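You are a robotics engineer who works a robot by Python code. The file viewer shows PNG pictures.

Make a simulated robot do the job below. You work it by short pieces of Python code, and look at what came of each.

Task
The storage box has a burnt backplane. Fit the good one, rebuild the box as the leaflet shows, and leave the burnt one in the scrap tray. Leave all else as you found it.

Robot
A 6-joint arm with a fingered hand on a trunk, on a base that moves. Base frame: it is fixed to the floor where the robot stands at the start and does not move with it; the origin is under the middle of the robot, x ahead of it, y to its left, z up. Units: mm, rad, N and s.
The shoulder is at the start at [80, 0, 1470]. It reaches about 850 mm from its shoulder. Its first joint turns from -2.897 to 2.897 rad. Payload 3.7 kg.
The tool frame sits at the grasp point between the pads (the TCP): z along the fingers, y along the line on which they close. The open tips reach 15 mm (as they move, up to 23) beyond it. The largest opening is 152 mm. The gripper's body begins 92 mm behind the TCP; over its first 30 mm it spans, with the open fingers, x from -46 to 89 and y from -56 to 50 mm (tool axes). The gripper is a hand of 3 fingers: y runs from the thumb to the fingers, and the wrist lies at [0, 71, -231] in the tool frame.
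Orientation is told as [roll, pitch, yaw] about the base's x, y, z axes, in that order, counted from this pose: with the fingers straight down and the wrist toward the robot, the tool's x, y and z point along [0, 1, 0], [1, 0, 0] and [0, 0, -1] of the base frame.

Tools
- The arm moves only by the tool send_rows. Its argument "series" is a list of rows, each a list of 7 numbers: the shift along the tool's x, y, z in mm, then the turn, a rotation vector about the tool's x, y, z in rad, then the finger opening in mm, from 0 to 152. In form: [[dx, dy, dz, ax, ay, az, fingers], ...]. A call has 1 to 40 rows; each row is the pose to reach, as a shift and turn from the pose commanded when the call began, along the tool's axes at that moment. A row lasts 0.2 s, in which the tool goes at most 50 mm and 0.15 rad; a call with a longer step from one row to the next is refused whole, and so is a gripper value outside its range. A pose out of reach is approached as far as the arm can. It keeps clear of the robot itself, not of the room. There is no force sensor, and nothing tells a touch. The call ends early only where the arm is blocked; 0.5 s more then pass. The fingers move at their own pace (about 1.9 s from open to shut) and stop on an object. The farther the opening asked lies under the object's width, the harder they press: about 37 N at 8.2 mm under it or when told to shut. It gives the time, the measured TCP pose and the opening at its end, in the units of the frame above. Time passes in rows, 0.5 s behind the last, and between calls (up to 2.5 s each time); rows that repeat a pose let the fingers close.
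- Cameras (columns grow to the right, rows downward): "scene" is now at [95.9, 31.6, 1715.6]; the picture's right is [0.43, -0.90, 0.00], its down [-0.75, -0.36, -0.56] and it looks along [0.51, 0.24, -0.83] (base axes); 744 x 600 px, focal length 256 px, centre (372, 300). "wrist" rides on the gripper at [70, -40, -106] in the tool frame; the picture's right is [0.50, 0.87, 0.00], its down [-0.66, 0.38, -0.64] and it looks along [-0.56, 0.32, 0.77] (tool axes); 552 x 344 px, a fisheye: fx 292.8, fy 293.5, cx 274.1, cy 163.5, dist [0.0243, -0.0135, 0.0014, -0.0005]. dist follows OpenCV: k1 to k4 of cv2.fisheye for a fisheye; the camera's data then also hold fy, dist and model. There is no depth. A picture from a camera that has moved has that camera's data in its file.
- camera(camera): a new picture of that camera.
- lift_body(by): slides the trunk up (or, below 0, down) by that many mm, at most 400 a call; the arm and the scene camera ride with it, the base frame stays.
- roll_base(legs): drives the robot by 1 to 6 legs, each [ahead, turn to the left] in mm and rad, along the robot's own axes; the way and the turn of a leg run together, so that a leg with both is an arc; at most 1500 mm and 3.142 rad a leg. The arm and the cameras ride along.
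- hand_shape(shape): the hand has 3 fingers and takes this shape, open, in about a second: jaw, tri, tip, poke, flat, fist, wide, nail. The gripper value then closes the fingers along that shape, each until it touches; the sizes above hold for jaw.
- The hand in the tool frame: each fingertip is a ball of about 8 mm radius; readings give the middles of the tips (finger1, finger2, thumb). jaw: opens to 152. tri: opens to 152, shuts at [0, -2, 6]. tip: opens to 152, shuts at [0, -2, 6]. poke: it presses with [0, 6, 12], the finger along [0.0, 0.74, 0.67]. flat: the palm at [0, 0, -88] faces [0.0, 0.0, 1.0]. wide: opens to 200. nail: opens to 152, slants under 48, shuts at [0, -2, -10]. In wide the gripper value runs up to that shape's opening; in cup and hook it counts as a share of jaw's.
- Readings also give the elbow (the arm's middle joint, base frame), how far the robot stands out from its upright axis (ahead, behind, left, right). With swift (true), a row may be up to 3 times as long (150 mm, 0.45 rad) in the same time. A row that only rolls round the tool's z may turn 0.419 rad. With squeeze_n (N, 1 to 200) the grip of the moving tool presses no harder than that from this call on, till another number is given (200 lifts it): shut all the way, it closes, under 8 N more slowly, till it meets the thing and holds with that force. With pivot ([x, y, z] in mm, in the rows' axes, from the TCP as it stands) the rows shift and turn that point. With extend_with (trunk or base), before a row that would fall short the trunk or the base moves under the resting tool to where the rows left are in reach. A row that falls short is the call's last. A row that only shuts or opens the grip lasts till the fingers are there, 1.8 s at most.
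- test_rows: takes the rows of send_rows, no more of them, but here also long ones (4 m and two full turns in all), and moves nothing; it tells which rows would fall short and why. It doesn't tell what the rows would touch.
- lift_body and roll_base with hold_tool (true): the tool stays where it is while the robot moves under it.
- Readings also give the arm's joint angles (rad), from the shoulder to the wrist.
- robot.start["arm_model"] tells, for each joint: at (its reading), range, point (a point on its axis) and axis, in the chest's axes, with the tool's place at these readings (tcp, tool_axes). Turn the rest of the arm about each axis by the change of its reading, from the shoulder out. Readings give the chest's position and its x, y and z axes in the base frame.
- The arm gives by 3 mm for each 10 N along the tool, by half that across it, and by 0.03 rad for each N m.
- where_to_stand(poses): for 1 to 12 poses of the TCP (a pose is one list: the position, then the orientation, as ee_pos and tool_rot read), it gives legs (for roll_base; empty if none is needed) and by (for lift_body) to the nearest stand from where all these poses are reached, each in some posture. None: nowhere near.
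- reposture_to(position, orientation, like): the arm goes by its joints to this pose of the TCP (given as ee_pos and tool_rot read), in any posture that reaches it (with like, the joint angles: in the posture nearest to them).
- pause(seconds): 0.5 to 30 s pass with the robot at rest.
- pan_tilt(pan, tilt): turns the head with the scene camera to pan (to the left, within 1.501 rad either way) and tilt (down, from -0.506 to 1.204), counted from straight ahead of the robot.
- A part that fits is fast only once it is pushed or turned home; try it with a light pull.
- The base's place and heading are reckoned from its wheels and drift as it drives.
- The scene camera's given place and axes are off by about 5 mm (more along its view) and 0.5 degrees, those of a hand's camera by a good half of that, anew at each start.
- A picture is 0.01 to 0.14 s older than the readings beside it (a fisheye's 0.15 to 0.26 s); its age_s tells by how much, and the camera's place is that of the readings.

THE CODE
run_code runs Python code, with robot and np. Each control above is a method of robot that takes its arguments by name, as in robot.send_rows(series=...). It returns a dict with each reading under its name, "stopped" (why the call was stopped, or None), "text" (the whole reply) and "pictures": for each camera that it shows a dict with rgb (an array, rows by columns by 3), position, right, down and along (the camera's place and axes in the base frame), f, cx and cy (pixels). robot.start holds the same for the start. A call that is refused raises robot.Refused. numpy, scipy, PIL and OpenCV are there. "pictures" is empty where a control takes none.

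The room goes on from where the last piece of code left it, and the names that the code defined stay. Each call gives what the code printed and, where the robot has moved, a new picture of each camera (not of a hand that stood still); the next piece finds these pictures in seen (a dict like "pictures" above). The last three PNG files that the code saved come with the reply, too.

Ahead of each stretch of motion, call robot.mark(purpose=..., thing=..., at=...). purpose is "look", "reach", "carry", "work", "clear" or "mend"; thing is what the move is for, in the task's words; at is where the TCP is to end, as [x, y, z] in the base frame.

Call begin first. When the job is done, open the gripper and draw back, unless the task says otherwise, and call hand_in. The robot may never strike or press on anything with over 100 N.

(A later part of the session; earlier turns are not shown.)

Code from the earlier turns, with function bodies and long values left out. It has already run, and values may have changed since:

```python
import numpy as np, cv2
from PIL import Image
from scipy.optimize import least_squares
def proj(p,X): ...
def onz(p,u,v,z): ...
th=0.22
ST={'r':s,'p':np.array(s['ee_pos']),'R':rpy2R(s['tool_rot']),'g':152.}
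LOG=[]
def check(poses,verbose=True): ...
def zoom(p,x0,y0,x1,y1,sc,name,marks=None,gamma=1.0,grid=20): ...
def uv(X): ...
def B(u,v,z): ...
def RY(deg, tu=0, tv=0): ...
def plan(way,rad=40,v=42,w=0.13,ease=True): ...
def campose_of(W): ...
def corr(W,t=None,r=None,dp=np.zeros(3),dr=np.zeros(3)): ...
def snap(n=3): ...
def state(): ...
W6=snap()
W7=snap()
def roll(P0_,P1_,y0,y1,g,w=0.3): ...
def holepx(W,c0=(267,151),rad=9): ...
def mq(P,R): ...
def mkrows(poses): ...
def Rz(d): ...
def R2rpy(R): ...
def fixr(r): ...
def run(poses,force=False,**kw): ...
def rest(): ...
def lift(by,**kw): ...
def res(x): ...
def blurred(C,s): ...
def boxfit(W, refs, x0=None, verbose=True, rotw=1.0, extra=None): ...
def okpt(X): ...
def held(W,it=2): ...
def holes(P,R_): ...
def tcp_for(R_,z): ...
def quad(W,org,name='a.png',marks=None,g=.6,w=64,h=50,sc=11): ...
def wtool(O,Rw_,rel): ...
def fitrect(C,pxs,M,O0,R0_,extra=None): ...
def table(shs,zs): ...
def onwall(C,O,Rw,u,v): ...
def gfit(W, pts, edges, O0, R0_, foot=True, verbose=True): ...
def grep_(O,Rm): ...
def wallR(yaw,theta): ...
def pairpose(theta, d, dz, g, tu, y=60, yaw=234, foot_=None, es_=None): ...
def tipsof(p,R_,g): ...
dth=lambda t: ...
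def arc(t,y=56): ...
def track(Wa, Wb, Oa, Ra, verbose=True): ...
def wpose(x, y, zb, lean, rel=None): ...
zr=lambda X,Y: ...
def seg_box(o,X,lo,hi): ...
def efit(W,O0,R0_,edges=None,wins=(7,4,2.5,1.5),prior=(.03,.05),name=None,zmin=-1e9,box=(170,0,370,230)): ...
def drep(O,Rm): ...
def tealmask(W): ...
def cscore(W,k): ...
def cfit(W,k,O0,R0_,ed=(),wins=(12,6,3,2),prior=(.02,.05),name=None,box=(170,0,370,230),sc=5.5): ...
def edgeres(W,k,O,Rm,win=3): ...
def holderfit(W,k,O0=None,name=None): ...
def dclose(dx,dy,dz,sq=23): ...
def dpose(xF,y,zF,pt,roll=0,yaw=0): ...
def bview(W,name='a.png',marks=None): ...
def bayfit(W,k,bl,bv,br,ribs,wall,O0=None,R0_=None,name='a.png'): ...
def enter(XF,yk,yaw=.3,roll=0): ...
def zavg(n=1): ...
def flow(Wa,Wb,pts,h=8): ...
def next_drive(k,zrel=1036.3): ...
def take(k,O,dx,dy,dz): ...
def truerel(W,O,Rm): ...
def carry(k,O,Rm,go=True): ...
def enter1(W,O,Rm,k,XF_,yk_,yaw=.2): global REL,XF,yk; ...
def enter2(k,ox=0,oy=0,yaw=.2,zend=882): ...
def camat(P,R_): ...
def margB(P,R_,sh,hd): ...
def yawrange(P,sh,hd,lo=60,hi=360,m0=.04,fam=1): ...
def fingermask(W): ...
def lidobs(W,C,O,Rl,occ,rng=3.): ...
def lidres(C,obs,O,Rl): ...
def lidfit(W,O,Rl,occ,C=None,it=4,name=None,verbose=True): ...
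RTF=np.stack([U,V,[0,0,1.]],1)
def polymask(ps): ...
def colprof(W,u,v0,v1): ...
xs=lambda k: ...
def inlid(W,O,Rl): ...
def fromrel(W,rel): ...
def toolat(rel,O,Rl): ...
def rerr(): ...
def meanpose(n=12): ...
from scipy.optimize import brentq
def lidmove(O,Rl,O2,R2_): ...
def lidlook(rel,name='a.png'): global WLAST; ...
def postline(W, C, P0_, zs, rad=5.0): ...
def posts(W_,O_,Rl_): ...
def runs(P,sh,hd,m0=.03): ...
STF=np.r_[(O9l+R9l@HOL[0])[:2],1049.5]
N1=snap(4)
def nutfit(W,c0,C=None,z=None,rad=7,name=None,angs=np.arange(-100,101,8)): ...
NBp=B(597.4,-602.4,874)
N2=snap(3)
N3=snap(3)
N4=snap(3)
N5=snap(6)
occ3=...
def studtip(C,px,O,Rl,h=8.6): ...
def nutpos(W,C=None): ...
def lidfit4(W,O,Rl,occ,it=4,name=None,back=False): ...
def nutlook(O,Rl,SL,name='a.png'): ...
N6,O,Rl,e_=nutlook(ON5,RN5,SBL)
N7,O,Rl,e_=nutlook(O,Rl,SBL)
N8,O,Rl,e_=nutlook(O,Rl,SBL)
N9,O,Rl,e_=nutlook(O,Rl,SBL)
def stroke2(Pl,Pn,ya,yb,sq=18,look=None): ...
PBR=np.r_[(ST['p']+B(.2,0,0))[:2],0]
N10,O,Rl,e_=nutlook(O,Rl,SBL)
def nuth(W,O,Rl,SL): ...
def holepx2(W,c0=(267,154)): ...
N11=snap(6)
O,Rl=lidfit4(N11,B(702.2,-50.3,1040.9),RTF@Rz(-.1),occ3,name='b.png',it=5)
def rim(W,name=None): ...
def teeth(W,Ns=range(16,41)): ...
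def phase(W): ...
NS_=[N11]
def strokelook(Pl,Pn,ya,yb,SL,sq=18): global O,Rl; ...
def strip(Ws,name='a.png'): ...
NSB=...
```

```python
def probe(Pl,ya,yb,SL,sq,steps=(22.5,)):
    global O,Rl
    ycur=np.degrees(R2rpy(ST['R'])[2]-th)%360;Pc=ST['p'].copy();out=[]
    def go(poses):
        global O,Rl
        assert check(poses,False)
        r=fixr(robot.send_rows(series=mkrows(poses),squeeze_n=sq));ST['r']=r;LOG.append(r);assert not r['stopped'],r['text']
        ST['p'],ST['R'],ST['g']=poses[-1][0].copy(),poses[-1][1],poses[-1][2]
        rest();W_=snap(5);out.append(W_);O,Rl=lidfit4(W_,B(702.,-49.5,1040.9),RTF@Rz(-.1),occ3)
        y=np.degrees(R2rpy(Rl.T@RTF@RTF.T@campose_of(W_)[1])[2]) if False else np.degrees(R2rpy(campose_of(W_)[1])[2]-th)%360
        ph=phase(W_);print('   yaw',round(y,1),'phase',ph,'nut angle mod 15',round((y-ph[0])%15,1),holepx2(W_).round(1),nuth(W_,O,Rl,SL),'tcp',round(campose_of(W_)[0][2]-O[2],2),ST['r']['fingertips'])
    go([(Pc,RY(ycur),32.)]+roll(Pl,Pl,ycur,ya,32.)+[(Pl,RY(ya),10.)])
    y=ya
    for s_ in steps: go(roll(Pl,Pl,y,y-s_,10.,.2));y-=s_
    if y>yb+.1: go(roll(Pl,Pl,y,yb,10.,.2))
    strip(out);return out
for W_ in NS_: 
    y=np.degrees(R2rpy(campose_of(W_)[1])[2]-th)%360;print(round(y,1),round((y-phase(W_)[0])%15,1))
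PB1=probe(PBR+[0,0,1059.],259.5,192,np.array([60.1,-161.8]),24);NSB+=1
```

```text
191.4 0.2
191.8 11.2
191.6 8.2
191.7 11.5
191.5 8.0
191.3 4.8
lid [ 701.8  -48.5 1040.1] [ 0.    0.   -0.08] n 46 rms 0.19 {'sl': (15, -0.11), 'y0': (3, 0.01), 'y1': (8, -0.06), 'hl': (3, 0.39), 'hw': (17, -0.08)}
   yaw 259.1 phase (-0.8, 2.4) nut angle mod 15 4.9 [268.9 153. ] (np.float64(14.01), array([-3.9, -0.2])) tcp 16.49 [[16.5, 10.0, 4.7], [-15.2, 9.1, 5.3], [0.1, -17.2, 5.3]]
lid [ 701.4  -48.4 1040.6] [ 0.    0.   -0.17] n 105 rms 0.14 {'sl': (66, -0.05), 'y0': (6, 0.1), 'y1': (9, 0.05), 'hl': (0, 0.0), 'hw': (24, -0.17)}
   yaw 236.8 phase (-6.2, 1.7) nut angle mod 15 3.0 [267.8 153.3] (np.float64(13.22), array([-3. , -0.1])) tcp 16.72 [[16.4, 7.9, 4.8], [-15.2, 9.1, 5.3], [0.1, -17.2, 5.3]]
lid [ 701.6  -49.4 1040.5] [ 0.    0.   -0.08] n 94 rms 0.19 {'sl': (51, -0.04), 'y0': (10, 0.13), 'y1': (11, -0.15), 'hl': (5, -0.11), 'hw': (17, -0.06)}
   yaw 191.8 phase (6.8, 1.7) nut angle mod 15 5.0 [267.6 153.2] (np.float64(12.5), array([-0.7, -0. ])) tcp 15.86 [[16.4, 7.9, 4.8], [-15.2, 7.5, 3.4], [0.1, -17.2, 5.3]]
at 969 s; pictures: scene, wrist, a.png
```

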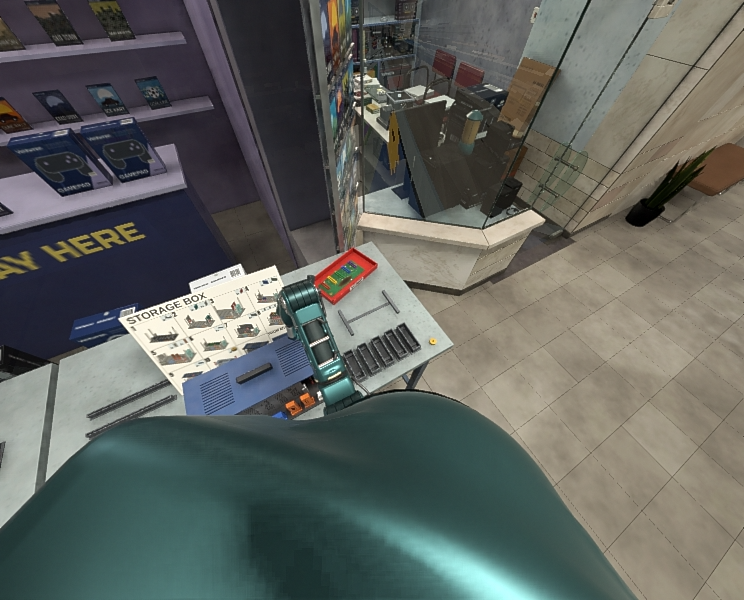

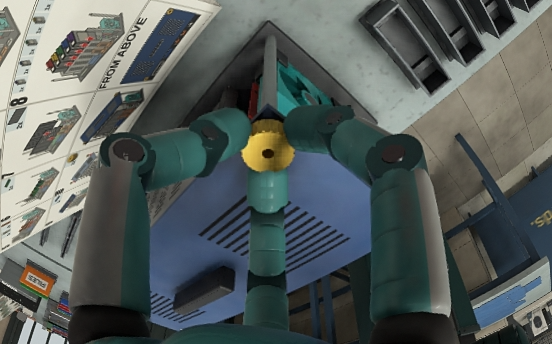

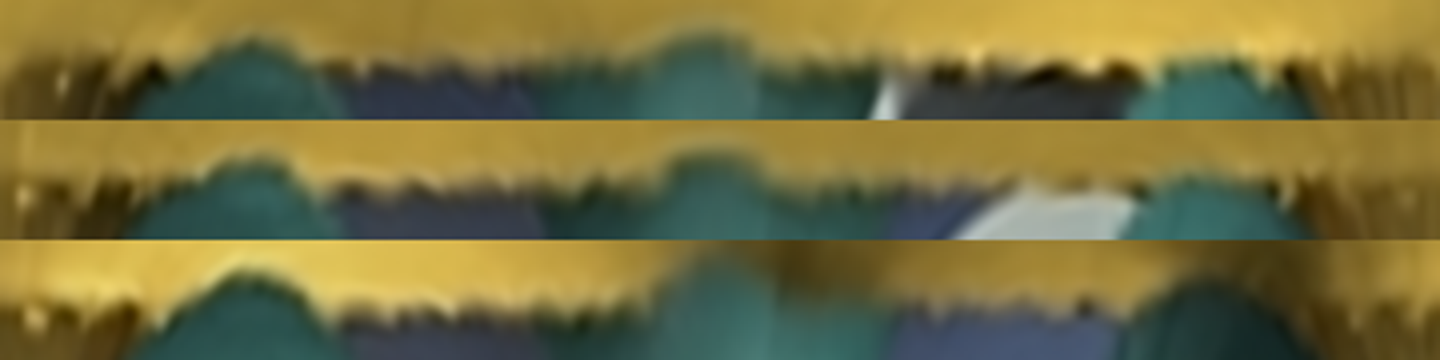

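```python
PB2=probe(PBR+[0,0,1058.8],259.5,192,np.array([60.1,-161.8]),24,steps=(22.5,7.5));NSB+=1
```

```text
lid [ 701.6  -49.  1040.8] [ 0.    0.   -0.03] n 45 rms 0.19 {'sl': (14, -0.1), 'y0': (3, 0.04), 'y1': (8, -0.09), 'hl': (3, 0.13), 'hw': (17, -0.07)}
   yaw 258.9 phase (-1.8, 1.6) nut angle mod 15 5.7 [267.8 153.9] (np.float64(13.84), array([-3.5, -0.2])) tcp 16.25 [[16.4, 7.9, 4.8], [-14.4, 8.3, 5.1], [0.3, -16.7, 4.3]]
lid [ 701.5  -46.9 1042.2] [ 0.    0.   -0.02] n 106 rms 0.13 {'sl': (67, -0.04), 'y0': (6, -0.0), 'y1': (9, -0.06), 'hl': (0, 0.0), 'hw': (24, -0.1)}
   yaw 236.7 phase (7.2, 1.3) nut angle mod 15 4.5 [267.4 153.9] (np.float64(13.34), array([-3.1, -0.1])) tcp 16.2 [[13.9, 9.0, 4.5], [-14.4, 8.3, 5.1], [1.3, -16.4, 4.6]]
lid [ 700.5  -48.8 1040.3] [ 0.    0.   -0.24] n 148 rms 0.12 {'sl': (102, -0.03), 'y0': (9, -0.02), 'y1': (10, -0.12), 'hl': (7, -0.16), 'hw': (20, -0.12)}
   yaw 229.4 phase (7.1, 1.5) nut angle mod 15 12.3 [267.4 153.7] (np.float64(12.91), array([-3. , -0.1])) tcp 16.99 [[13.9, 9.0, 4.5], [-14.4, 8.3, 5.1], [1.3, -16.4, 4.6]]
lid [ 699.8  -48.2 1041.6] [ 0.    0.   -0.01] n 90 rms 0.16 {'sl': (48, -0.05), 'y0': (10, 0.03), 'y1': (10, -0.03), 'hl': (4, 0.01), 'hw': (18, -0.15)}
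   yaw 192.0 phase (3.7, 1.7) nut angle mod 15 8.3 [267.4 153.2] (np.float64(12.57), array([-1.1, -0. ])) tcp 15.92 [[13.9, 9.0, 4.5], [-15.3, 8.0, 4.4], [1.3, -16.4, 4.6]]
at 978 s; pictures: scene, wrist, a.png
```

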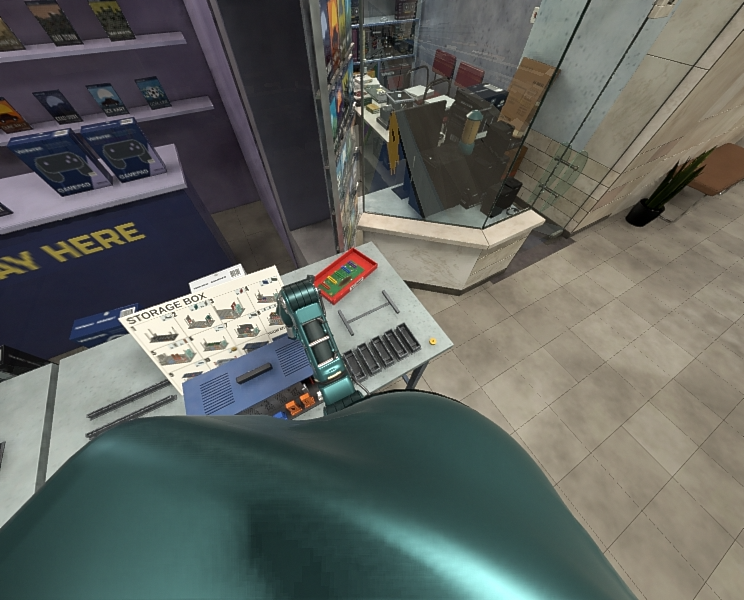

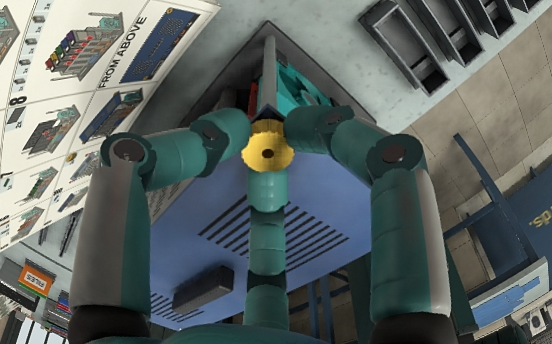

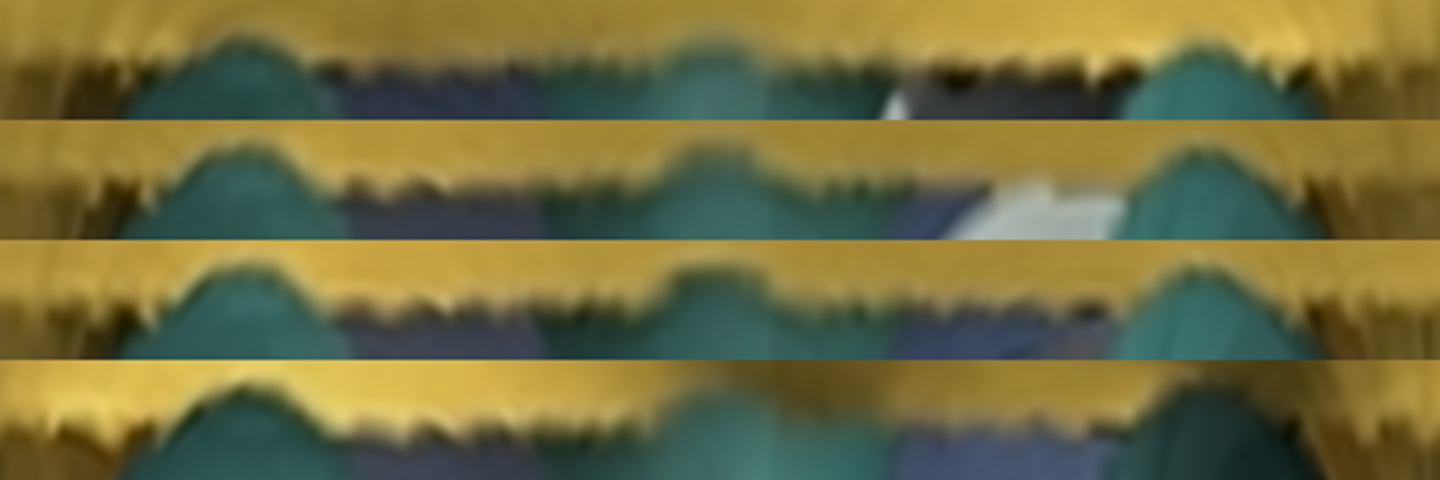

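```python
Ws=[]
for n_ in ('W5','W6','W7','W7b','W8','W18','W19'):
    W_=globals()[n_];y=np.degrees(R2rpy(campose_of(W_)[1])[2]-th)%360;ph=phase(W_);print(n_,round(y,1),ph,round((y-ph[0])%15,1),holepx2(W_).round(1));Ws.append(W_)
strip(Ws)
ims=[]
for W_ in (W7,N11,PB1[-1],PB2[-1]):
    zoom(W_,238,90,298,180,5.8,'b.png',gamma=.6,grid=10);ims.append(np.array(Image.open('b.png')))
Image.fromarray(np.hstack(ims)).save('b.png')
```

```text
W5 72.2 (-2.5, 1.4) 14.7 [265.8 153.5]
W6 72.3 (-1.4, 1.5) 13.7 [266.2 151. ]
W7 148.2 (-1.5, 0.8) 14.7 [268.7 151.2]
W7b 148.2 (-1.5, 0.8) 14.7 [268.7 151.2]
W8 151.4 (6.3, 1.2) 10.1 [268.2 151.8]
W18 133.0 (-1.7, 0.9) 14.7 [267.3 155.2]
W19 195.3 (-3.3, 1.3) 3.6 [267.7 151.8]
at 978 s; pictures: a.png, b.png
```

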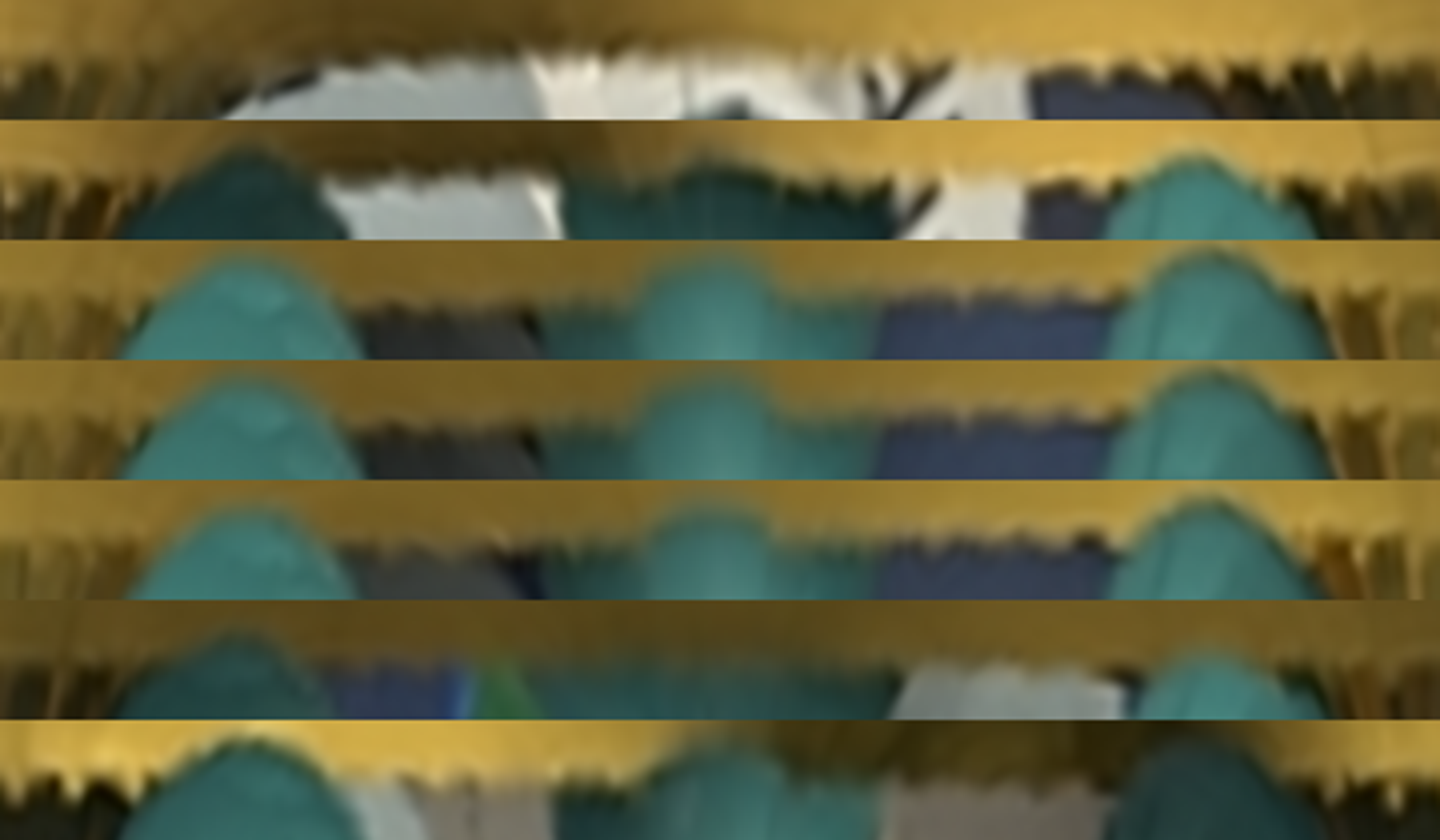

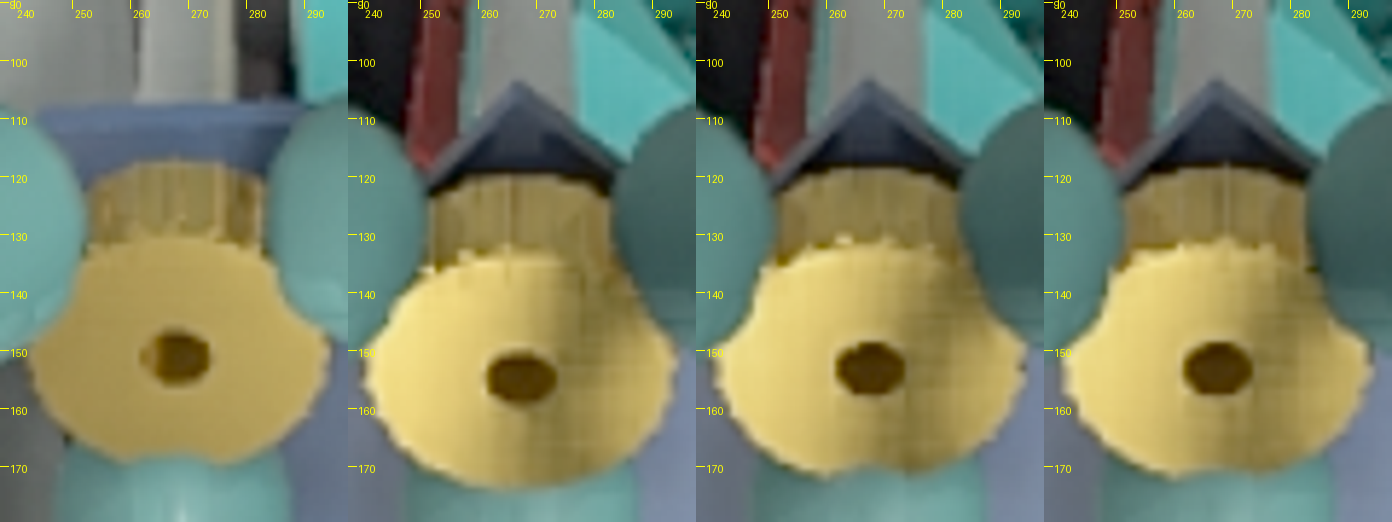

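```python
def edgev(W,u,v0,v1):
    g=W['rgb'].astype(float);p=(g[v0:v1,u-3:u+4,0]-g[v0:v1,u-3:u+4,2]).mean(1);a,b=p[:2].mean(),p[-2:].mean();return v0-.5+np.clip((p-b)/(a-b),0,1).sum()
for W_,vb,zt in ((N1,77,874),(N2,121,874)):
    C=corr(W_);c0=(266,104) if W_ is N1 else (267,155);px=holepx(W_,c0,7);top=onz(C,*px,zt);d=np.r_[(C['position']-top)[:2],0];d/=np.linalg.norm(d)
    v=edgev(W_,266,vb-4,vb+5)
    for rr in (11.8,12.2):
        print(round(v,2),rr,round(brentq(lambda h_:proj(C,top+rr*d-[0,0,h_])[0][1]-v,5,25),2))
# stud in lid coordinates and nut height from the views at several yaws
for S_ in (PB1,PB2,[W6,W7]):
    obs=[]
    for W_ in S_:
        O_,R__=lidfit4(W_,B(702.,-49.5,1040.9) if W_ is not W6 and W_ is not W7 else B(699,-49,1040.9),RTF@Rz(-.1),occ3,it=6);C=corr(W_);obs.append((C,O_,R__,holepx2(W_)))
    so=least_squares(lambda x:np.concatenate([proj(C,O_+R__@x)[0]-q for C,O_,R__,q in obs]),[60,-162,14.]);print('  nut top in lid',so.x.round(2),so.fun.round(1))
```

```text
77.44 11.8 10.86
77.44 12.2 9.96
121.12 11.8 10.91
121.12 12.2 10.29
lid [ 701.8  -48.5 1040.1] [ 0.    0.   -0.08] n 46 rms 0.19 {'sl': (15, -0.11), 'y0': (3, 0.01), 'y1': (8, -0.06), 'hl': (3, 0.39), 'hw': (17, -0.08)}
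lid [ 701.4  -48.4 1040.6] [ 0.    0.   -0.17] n 105 rms 0.14 {'sl': (66, -0.05), 'y0': (6, 0.1), 'y1': (9, 0.05), 'hl': (0, 0.0), 'hw': (24, -0.17)}
lid [ 701.6  -49.4 1040.5] [ 0.    0.   -0.08] n 94 rms 0.19 {'sl': (51, -0.04), 'y0': (10, 0.13), 'y1': (11, -0.15), 'hl': (5, -0.11), 'hw': (17, -0.05)}
  nut top in lid [  61.04 -163.37   14.66] [-0.1  0.1  0.1  0.1 -0.1 -0.2]
lid [ 701.6  -49.  1040.8] [ 0.    0.   -0.03] n 45 rms 0.19 {'sl': (14, -0.1), 'y0': (3, 0.04), 'y1': (8, -0.09), 'hl': (3, 0.13), 'hw': (17, -0.07)}
lid [ 701.5  -46.9 1042.2] [ 0.    0.   -0.02] n 106 rms 0.13 {'sl': (67, -0.05), 'y0': (6, -0.01), 'y1': (9, -0.06), 'hl': (0, 0.0), 'hw': (24, -0.1)}
lid [ 700.5  -48.8 1040.3] [ 0.    0.   -0.24] n 148 rms 0.12 {'sl': (102, -0.03), 'y0': (9, -0.02), 'y1': (10, -0.12), 'hl': (7, -0.16), 'hw': (20, -0.12)}
lid [ 699.8  -48.2 1041.6] [ 0.    0.   -0.01] n 89 rms 0.17 {'sl': (48, -0.05), 'y0': (9, 0.07), 'y1': (10, -0.03), 'hl': (4, 0.03), 'hw': (18, -0.17)}
  nut top in lid [  60.77 -163.32   14.31] [-0.   0.2 -0.  -0.1 -0.2  0.2 -0.1 -0.4]
lid [ 699.3  -48.  1040.7] [ 0.    0.   -0.11] n 80 rms 0.16 {'sl': (50, 0.03), 'y0': (12, 0.07), 'y1': (7, -0.08), 'hl': (0, 0.0), 'hw': (11, -0.21)}
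lid [ 699.   -49.4 1040.9] [ 0.   0.  -0.3] n 128 rms 0.15 {'sl': (85, -0.02), 'y0': (13, 0.07), 'y1': (12, 0.06), 'hl': (9, 0.07), 'hw': (9, -0.25)}
  nut top in lid [  59.51 -162.53   15.07] [-0. -0. -0.  0.]
at 978 s; pictures: none, as the robot has not moved
```

```python
PB3=probe(PBR+[0,0,1058.8],259.5,192,np.array([61,-163.3]),24,steps=(22.5,7.5,30));NSB+=1
```

```text
lid [ 700.6  -47.  1040.1] [ 0.    0.   -0.21] n 45 rms 0.21 {'sl': (14, -0.12), 'y0': (3, -0.09), 'y1': (8, 0.02), 'hl': (3, 0.19), 'hw': (17, -0.15)}
   yaw 258.6 phase (-6.1, 1.7) nut angle mod 15 9.7 [267.4 152.3] (np.float64(14.5), array([0., 0.])) tcp 17.04 [[14.2, 9.0, 5.4], [-15.3, 8.0, 4.4], [0.4, -16.7, 3.8]]
lid [ 701.2  -48.6 1040.2] [ 0.    0.   -0.21] n 105 rms 0.15 {'sl': (65, -0.05), 'y0': (7, 0.0), 'y1': (9, -0.01), 'hl': (0, 0.0), 'hw': (24, -0.12)}
   yaw 236.8 phase (1.7, 1.2) nut angle mod 15 10.1 [267.1 152. ] (np.float64(14.32), array([0.2, 0. ])) tcp 17.39 [[14.2, 9.0, 5.4], [-14.0, 8.2, 4.7], [-0.2, -16.6, 5.5]]
lid [ 700.7  -48.7 1040.6] [ 0.    0.   -0.05] n 150 rms 0.28 {'sl': (102, -0.04), 'y0': (11, 0.08), 'y1': (9, -0.09), 'hl': (7, -0.04), 'hw': (21, -0.16)}
   yaw 229.7 phase (0.3, 1.4) nut angle mod 15 4.4 [267.  151.9] (np.float64(14.61), array([-0., -0.])) tcp 17.0 [[14.2, 9.0, 5.4], [-14.0, 8.2, 4.7], [-0.2, -16.6, 5.5]]
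lid [ 702.2  -47.8 1040.5] [ 0.    0.   -0.26] n 71 rms 0.13 {'sl': (28, -0.03), 'y0': (10, -0.12), 'y1': (5, 0.04), 'hl': (1, -0.19), 'hw': (27, -0.05)}
   yaw 199.5 phase (-2.4, 1.3) nut angle mod 15 6.9 [266.4 151.5] (np.float64(14.96), array([0.5, 0. ])) tcp 17.11 [[14.2, 9.0, 5.4], [-14.0, 8.2, 4.7], [-0.2, -16.6, 5.5]]
lid [ 702.6  -48.8 1040. ] [ 0.    0.   -0.19] n 89 rms 0.18 {'sl': (48, -0.06), 'y0': (9, 0.0), 'y1': (10, -0.05), 'hl': (4, -0.12), 'hw': (18, -0.13)}
   yaw 192.0 phase (-3.5, 1.4) nut angle mod 15 0.5 [266.5 151.6] (np.float64(14.73), array([0.1, 0. ])) tcp 16.88 [[14.2, 9.0, 5.4], [-14.0, 8.2, 4.7], [0.3, -16.9, 4.7]]
at 988 s; pictures: scene, wrist, a.png
```

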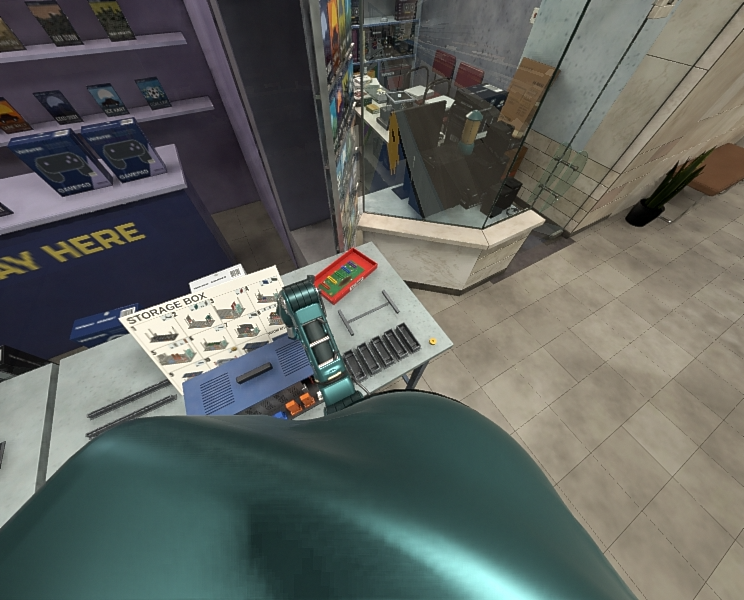

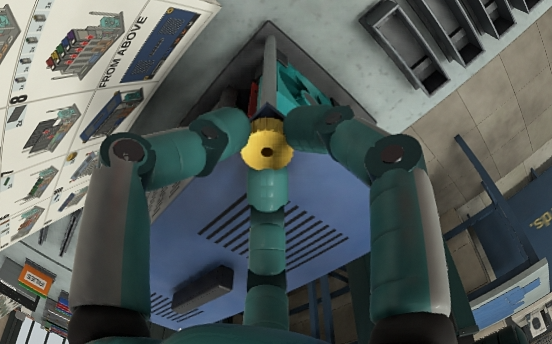

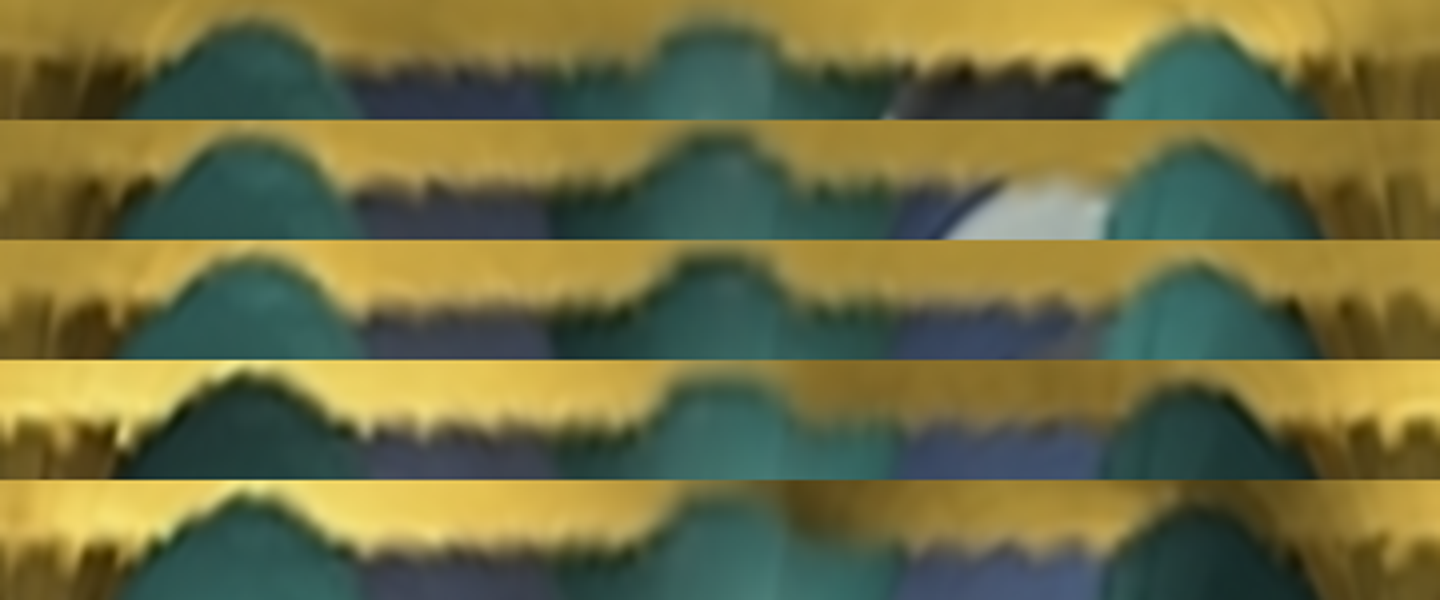

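```python
P0_,R0c=ST['p'].copy(),ST['R'].copy()
robot.mark(purpose='clear',thing='nut',at=list(P0_+[0,0,26]))
r=run([(P0_,R0c,40.)]);rest();NBR=snap(5)
robot.mark(purpose='reach',thing='second nut',at=list(NBp))
PgB=B(599.1,-601.7,875.7)
poses=plan([(P0_+[0,0,28],R0c,42.),(B(700,-400,1078),RY(196),42.),(PgB+[0,0,100+40],RY(200),42.)],rad=[16,120],v=42)
r=run(poses)
r=lift(-100);rest();state()
M1=snap(4);px,P_,x,n=nutfit(M1,(266,108),z=874,rad=8,name='a.png');p,R_=campose_of(M1);print(px,uv(P_),x,n,'in tool',(R_.T@(P_-p)).round(1))
zoom(NBR,200,85,340,200,8,'b.png',gamma=.7);print(phase(NBR),np.degrees(R2rpy(campose_of(NBR)[1])[2]-th)%360)
```

```text
rows 1 margin 0.061 max dq 0.02 bad [] q end [-0.91  0.29  0.    1.93  0.16 -1.54  2.94]
{'stopped': None, 't': 990.0, 'finger_gap': 39.7, 'joint angles': [-0.911, 0.295, 0.0, 1.913, 0.157, -1.531, 2.946], 'robot x, y, heading': [307.6, -77.0, -0.738]} chest z 1477.1
meas-cmd uv [ 2.  -0.7 -1.7] [-0.002  0.007 -0.007]
rows 13 margin 0.053 max dq 0.13 bad [] q end [ 0.17  0.53  0.    1.35  0.71 -1.74  1.85]
{'stopped': None, 't': 993.7, 'finger_gap': 42.3, 'joint angles': [0.161, 0.529, 0.0, 1.358, 0.695, -1.742, 1.857], 'robot x, y, heading': [307.6, -77.0, -0.738]} chest z 1477.1
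meas-cmd uv [-0.4  0.4  0.5] [-0.006  0.004 -0.006]
lift None -99.9 [-738.0, 102.0]
tcp [ 598.9 -602.2  914.9] cmd [ 599.1 -601.7  915.7] rot err [-0.007  0.006 -0.006] gap 42.3 [[25.2, 14.2, 6.4], [-26.8, 14.6, 6.1], [0.1, -29.1, 6.1]]
(np.float64(269.67), np.float64(110.64)) [ 596.6 -601.5  874. ] [12.08 -0.3  -0.15] 26 in tool [-0.   1.  43.4]
(-4.2, 2.5) 191.48595789817355
at 996 s; pictures: scene, wrist, a.png, b.png
```

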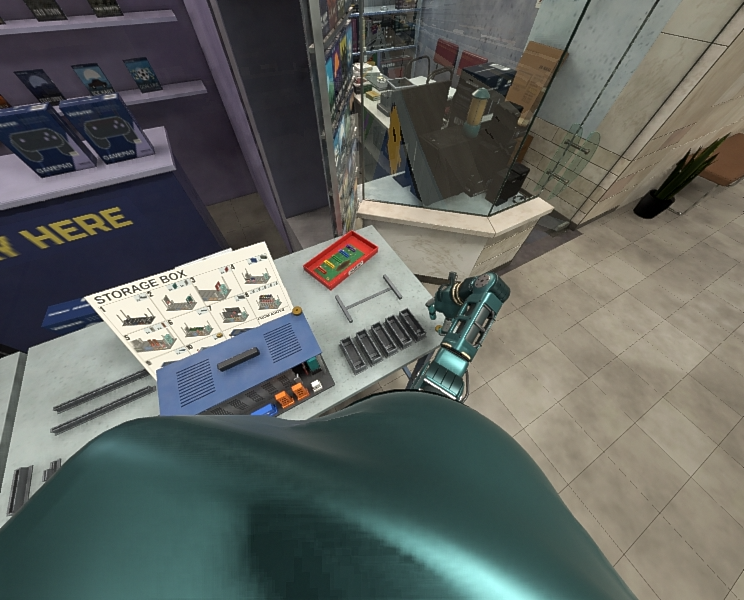

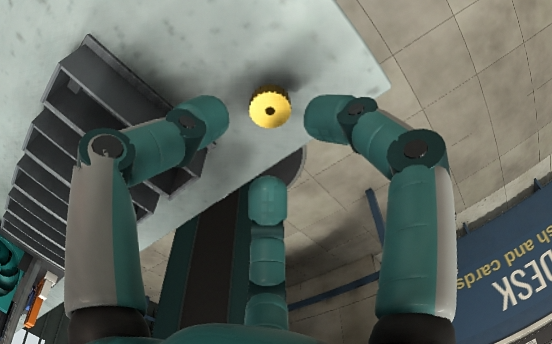

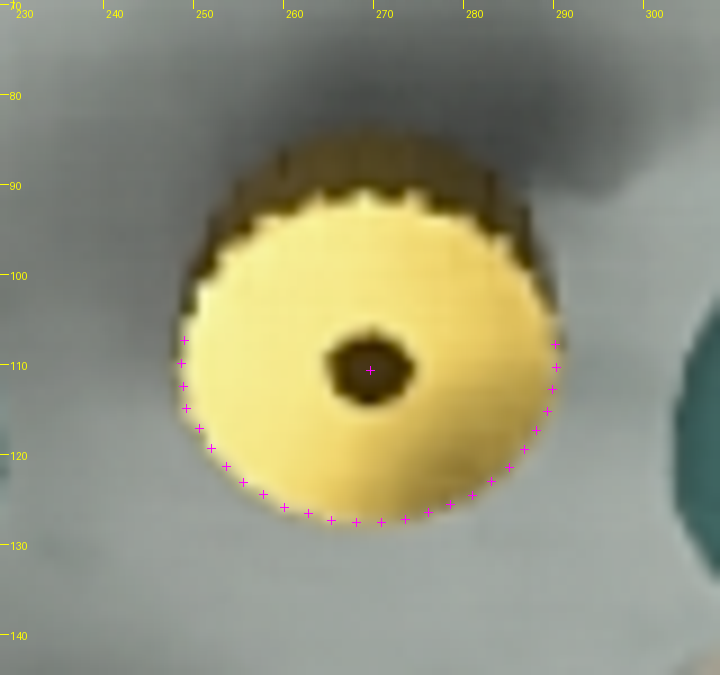

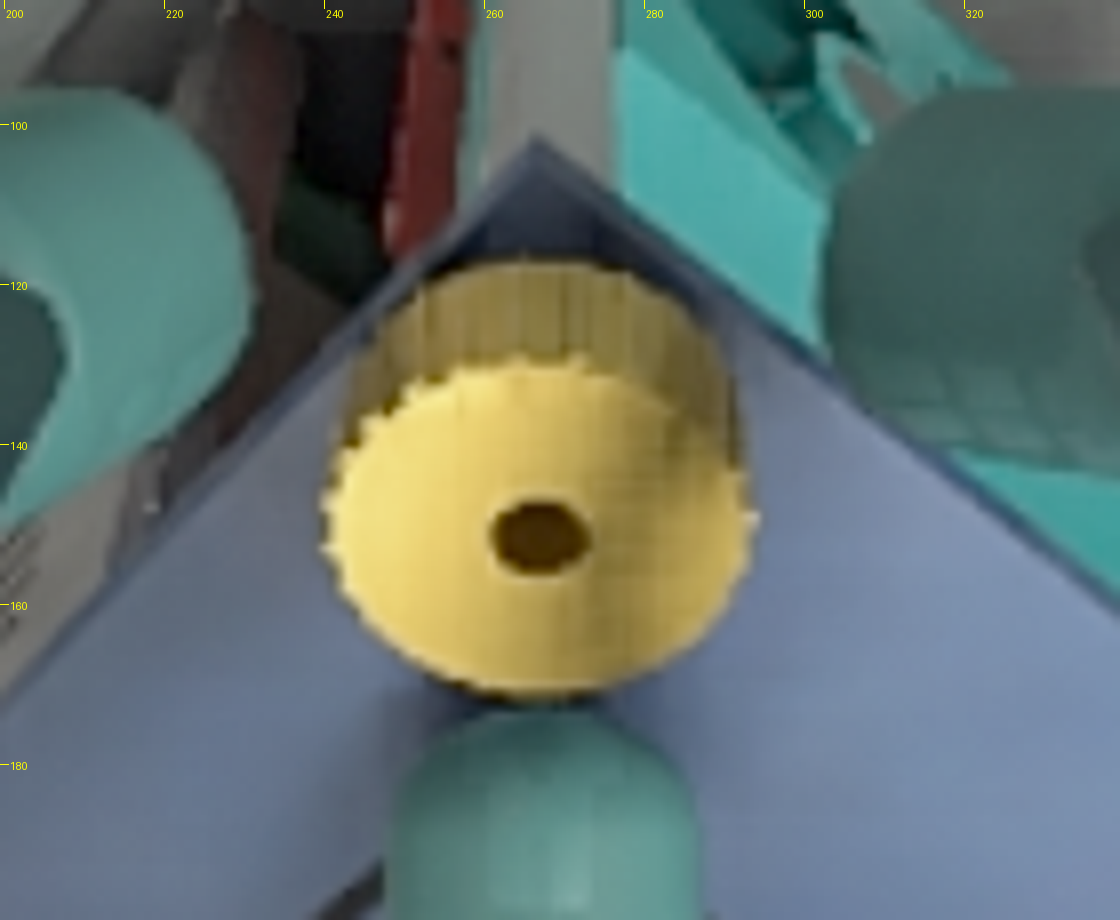

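```python
P_=onz(corr(M1),*px,p[2]-42.3);d_=P_-p;print(uv(d_))
Pg=ST['p']+d_+[0,0,1.6];print(uv(Pg))
poses=plan([(Pg+[0,0,16],RY(200),40.),(Pg,RY(200),38.)],rad=8,v=13)
r=run(poses);rest()
M2=snap(3);px2,P2_,x,n=nutfit(M2,(267,154),z=874,rad=9);p2,R_=campose_of(M2);C=corr(M2);P2_=C['position']+(P2_-C['position'])*12/x[0];it_=R_.T@(P2_-p2);print(px2,x,it_.round(1))
assert np.abs(it_[:2]).max()<2.5 and -1<it_[2]<4
r=run([(Pg,RY(200),10.),(Pg,RY(200),10.)],squeeze_n=18);rest();state()
M3=snap(3);print(holepx2(M3))
robot.mark(purpose='carry',thing='second nut',at=list(STF+[0,0,11]))
r=run(plan([(Pg+[0,0,70],RY(200),10.)],v=18));r=lift(100);rest()
M4=snap(3);print(holepx2(M4));zoom(M4,200,90,340,220,7,'a.png',gamma=.8)
STF=B(642,112,1049.5)
poses=plan([(B(715,-330,1096),RY(218),10.),(B(700,-40,1096),RY(262),10.),(np.r_[STF[:2],1087]+B(-2.,0,0),RY(298),10.)],rad=130,v=42)
check(poses);print([(tuple(map(float,uv(p).round())),float(mq(p,R_)[0])) for p,R_,g in poses])
```

```text
[ -0.8  -1.  -42.3]
[ 598.3 -602.7  875. ]
rows 6 margin 0.275 max dq 0.03 bad [] q end [ 0.17  0.52  0.    1.22  0.7  -1.63  1.75]
{'stopped': None, 't': 997.6, 'finger_gap': 38.2, 'joint angles': [0.164, 0.515, 0.0, 1.225, 0.684, -1.63, 1.759], 'robot x, y, heading': [307.6, -77.0, -0.738]} chest z 1377.2
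meas-cmd uv [-1.7 -1.   1.6] [-0.007  0.006 -0.006]
(np.float64(265.65), np.float64(152.65)) [11.98 -0.09 -0.06] [ 0.7 -0.9  1.9]
rows 2 margin 0.377 max dq 0.01 bad [] q end [ 0.17  0.52  0.    1.22  0.7  -1.63  1.75]
{'stopped': None, 't': 999.4, 'finger_gap': 22.8, 'joint angles': [0.164, 0.515, 0.0, 1.227, 0.684, -1.632, 1.761], 'robot x, y, heading': [307.6, -77.0, -0.738]} chest z 1377.2
meas-cmd uv [-1.5 -0.6  1.8] [-0.007  0.006 -0.006]
tcp [ 596.9 -603.5  876.8] cmd [ 598.3 -602.7  875. ] rot err [-0.007  0.006 -0.006] gap 22.9 [[15.6, 9.8, 5.0], [-16.7, 9.5, 5.7], [0.0, -16.9, 5.0]]
[267.117 155.046]
rows 6 margin 0.193 max dq 0.05 bad [] q end [ 0.17  0.55  0.    1.42  0.72 -1.81  1.91]
{'stopped': None, 't': 1001.6, 'finger_gap': 22.9, 'joint angles': [0.161, 0.552, 0.0, 1.429, 0.709, -1.813, 1.916], 'robot x, y, heading': [307.6, -77.0, -0.738]} chest z 1377.2
meas-cmd uv [-1.5 -0.5  2. ] [-0.007  0.006 -0.006]
lift None 100.7 [-838.0, 2.0]
[267.226 155.088]
rows 21 margin 0.058 max dq 0.11 bad [] q end [-1.6   0.5   0.    1.68  0.75 -1.94  2.1 ]
[((604.0, -590.0, 1047.0), 0.18), ((616.0, -562.0, 1052.0), 0.15), ((631.0, -526.0, 1059.0), 0.12), ((647.0, -489.0, 1066.0), 0.1), ((663.0, -452.0, 1073.0), 0.09), ((677.0, -415.0, 1080.0), 0.09), ((689.0, -377.0, 1085.0), 0.08), ((699.0, -338.0, 1090.0), 0.07), ((705.0, -298.0, 1093.0), 0.07), ((708.0, -258.0, 1095.0), 0.06), ((709.0, -217.0, 1096.0), 0.06), ((707.0, -177.0, 1096.0), 0.06), ((704.0, -137.0, 1096.0), 0.06), ((700.0, -96.0, 1095.0), 0.06), ((693.0, -57.0, 1095.0), 0.07), ((684.0, -20.0, 1094.0), 0.07), ((675.0, 15.0, 1092.0), 0.07), ((665.0, 47.0, 1091.0), 0.07), ((653.0, 79.0, 1089.0), 0.07), ((644.0, 101.0, 1088.0), 0.07), ((640.0, 112.0, 1087.0), 0.07)]
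at 1004 s; pictures: scene, wrist, a.png
```

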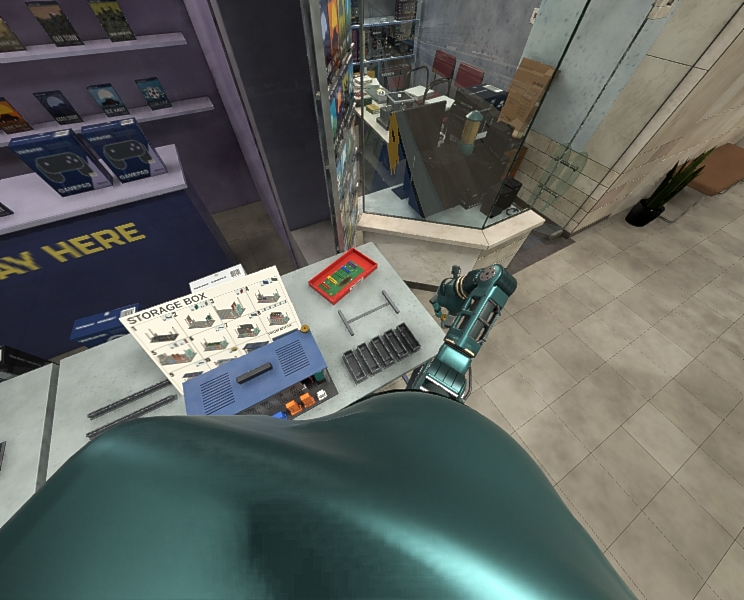

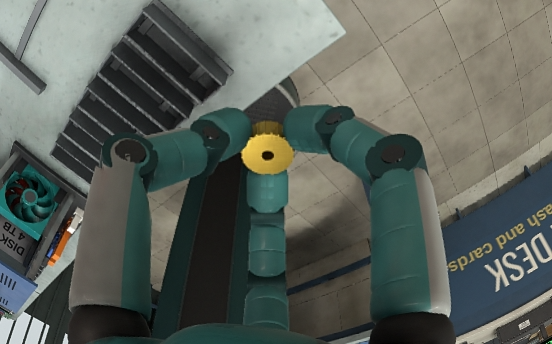

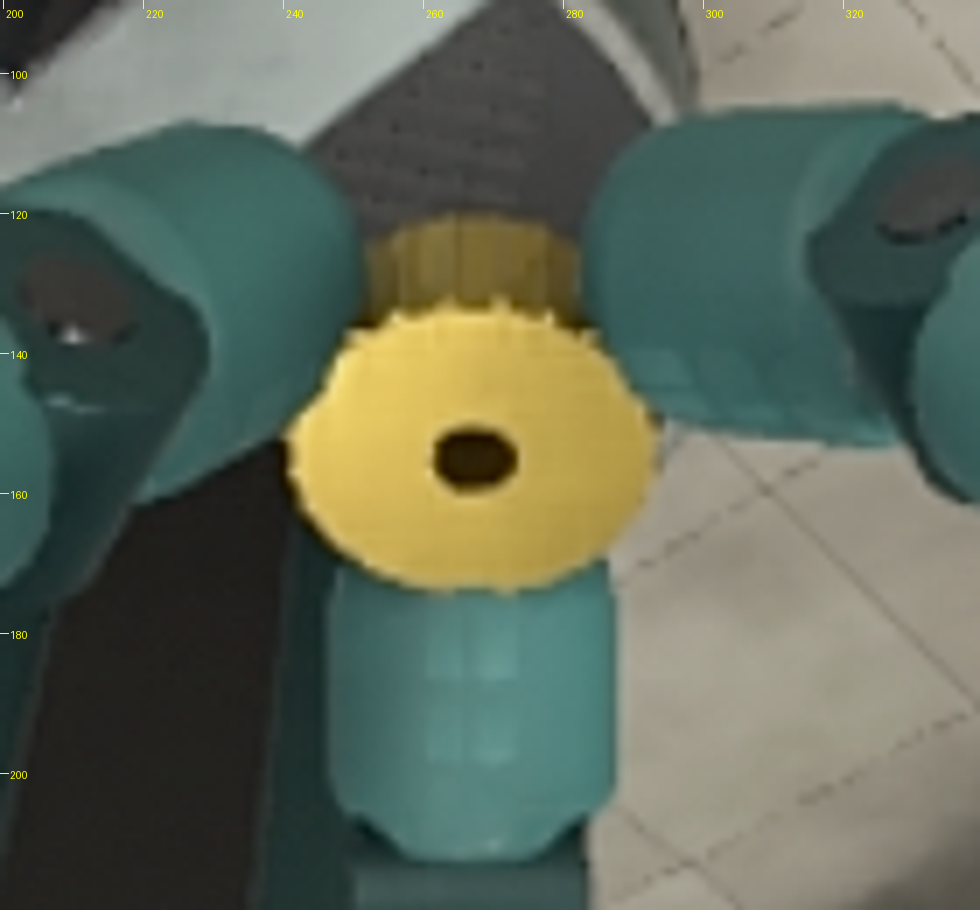

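```python
t_=robot.test_rows(series=mkrows(poses));print(t_['text']);assert 'every row is in reach' in t_['text']
r=run(poses);rest();state()
M5=snap(6);CM5=corr(M5);print(holepx2(M5),proj(CM5,STF))
O,Rl=lidfit4(M5,B(702,-49,1040.9),RTF@Rz(-.1),occ3,name='b.png',it=6)
zoom(M5,240,85,295,135,18,'a.png',gamma=.7,grid=5)
```

```text
every row is in reach
fingertips at the last pose, as now bent (base frame): [[621.0, 253.0, 1080.0], [597.0, 233.0, 1080.0], [593.0, 263.0, 1080.0]]
rows 21 margin 0.058 max dq 0.11 bad [] q end [-1.6   0.5   0.    1.68  0.75 -1.94  2.1 ]
{'stopped': None, 't': 1008.7, 'finger_gap': 23.0, 'joint angles': [-1.593, 0.511, 0.0, 1.653, 0.75, -1.927, 2.091], 'robot x, y, heading': [307.6, -77.0, -0.738]} chest z 1477.9
meas-cmd uv [ 4.  -0.  -2.3] [-0.003  0.012 -0.008]
tcp [ 644.1  112.1 1084.7] cmd [ 640.  112. 1087.] rot err [-0.003  0.012 -0.008] gap 23.6 [[15.6, 9.8, 5.0], [-14.8, 9.0, 5.5], [0.0, -16.9, 5.0]]
[266.715 154.385] [[266.849 117.154]]
lid [ 700.7  -49.6 1041.4] [ 0.    0.   -0.11] n 127 rms 0.26 {'sl': (51, 0.06), 'y0': (8, 0.05), 'y1': (12, -0.04), 'hl': (7, -0.02), 'hw': (49, -0.02)}
at 1009 s; pictures: scene, wrist, b.png, a.png
```

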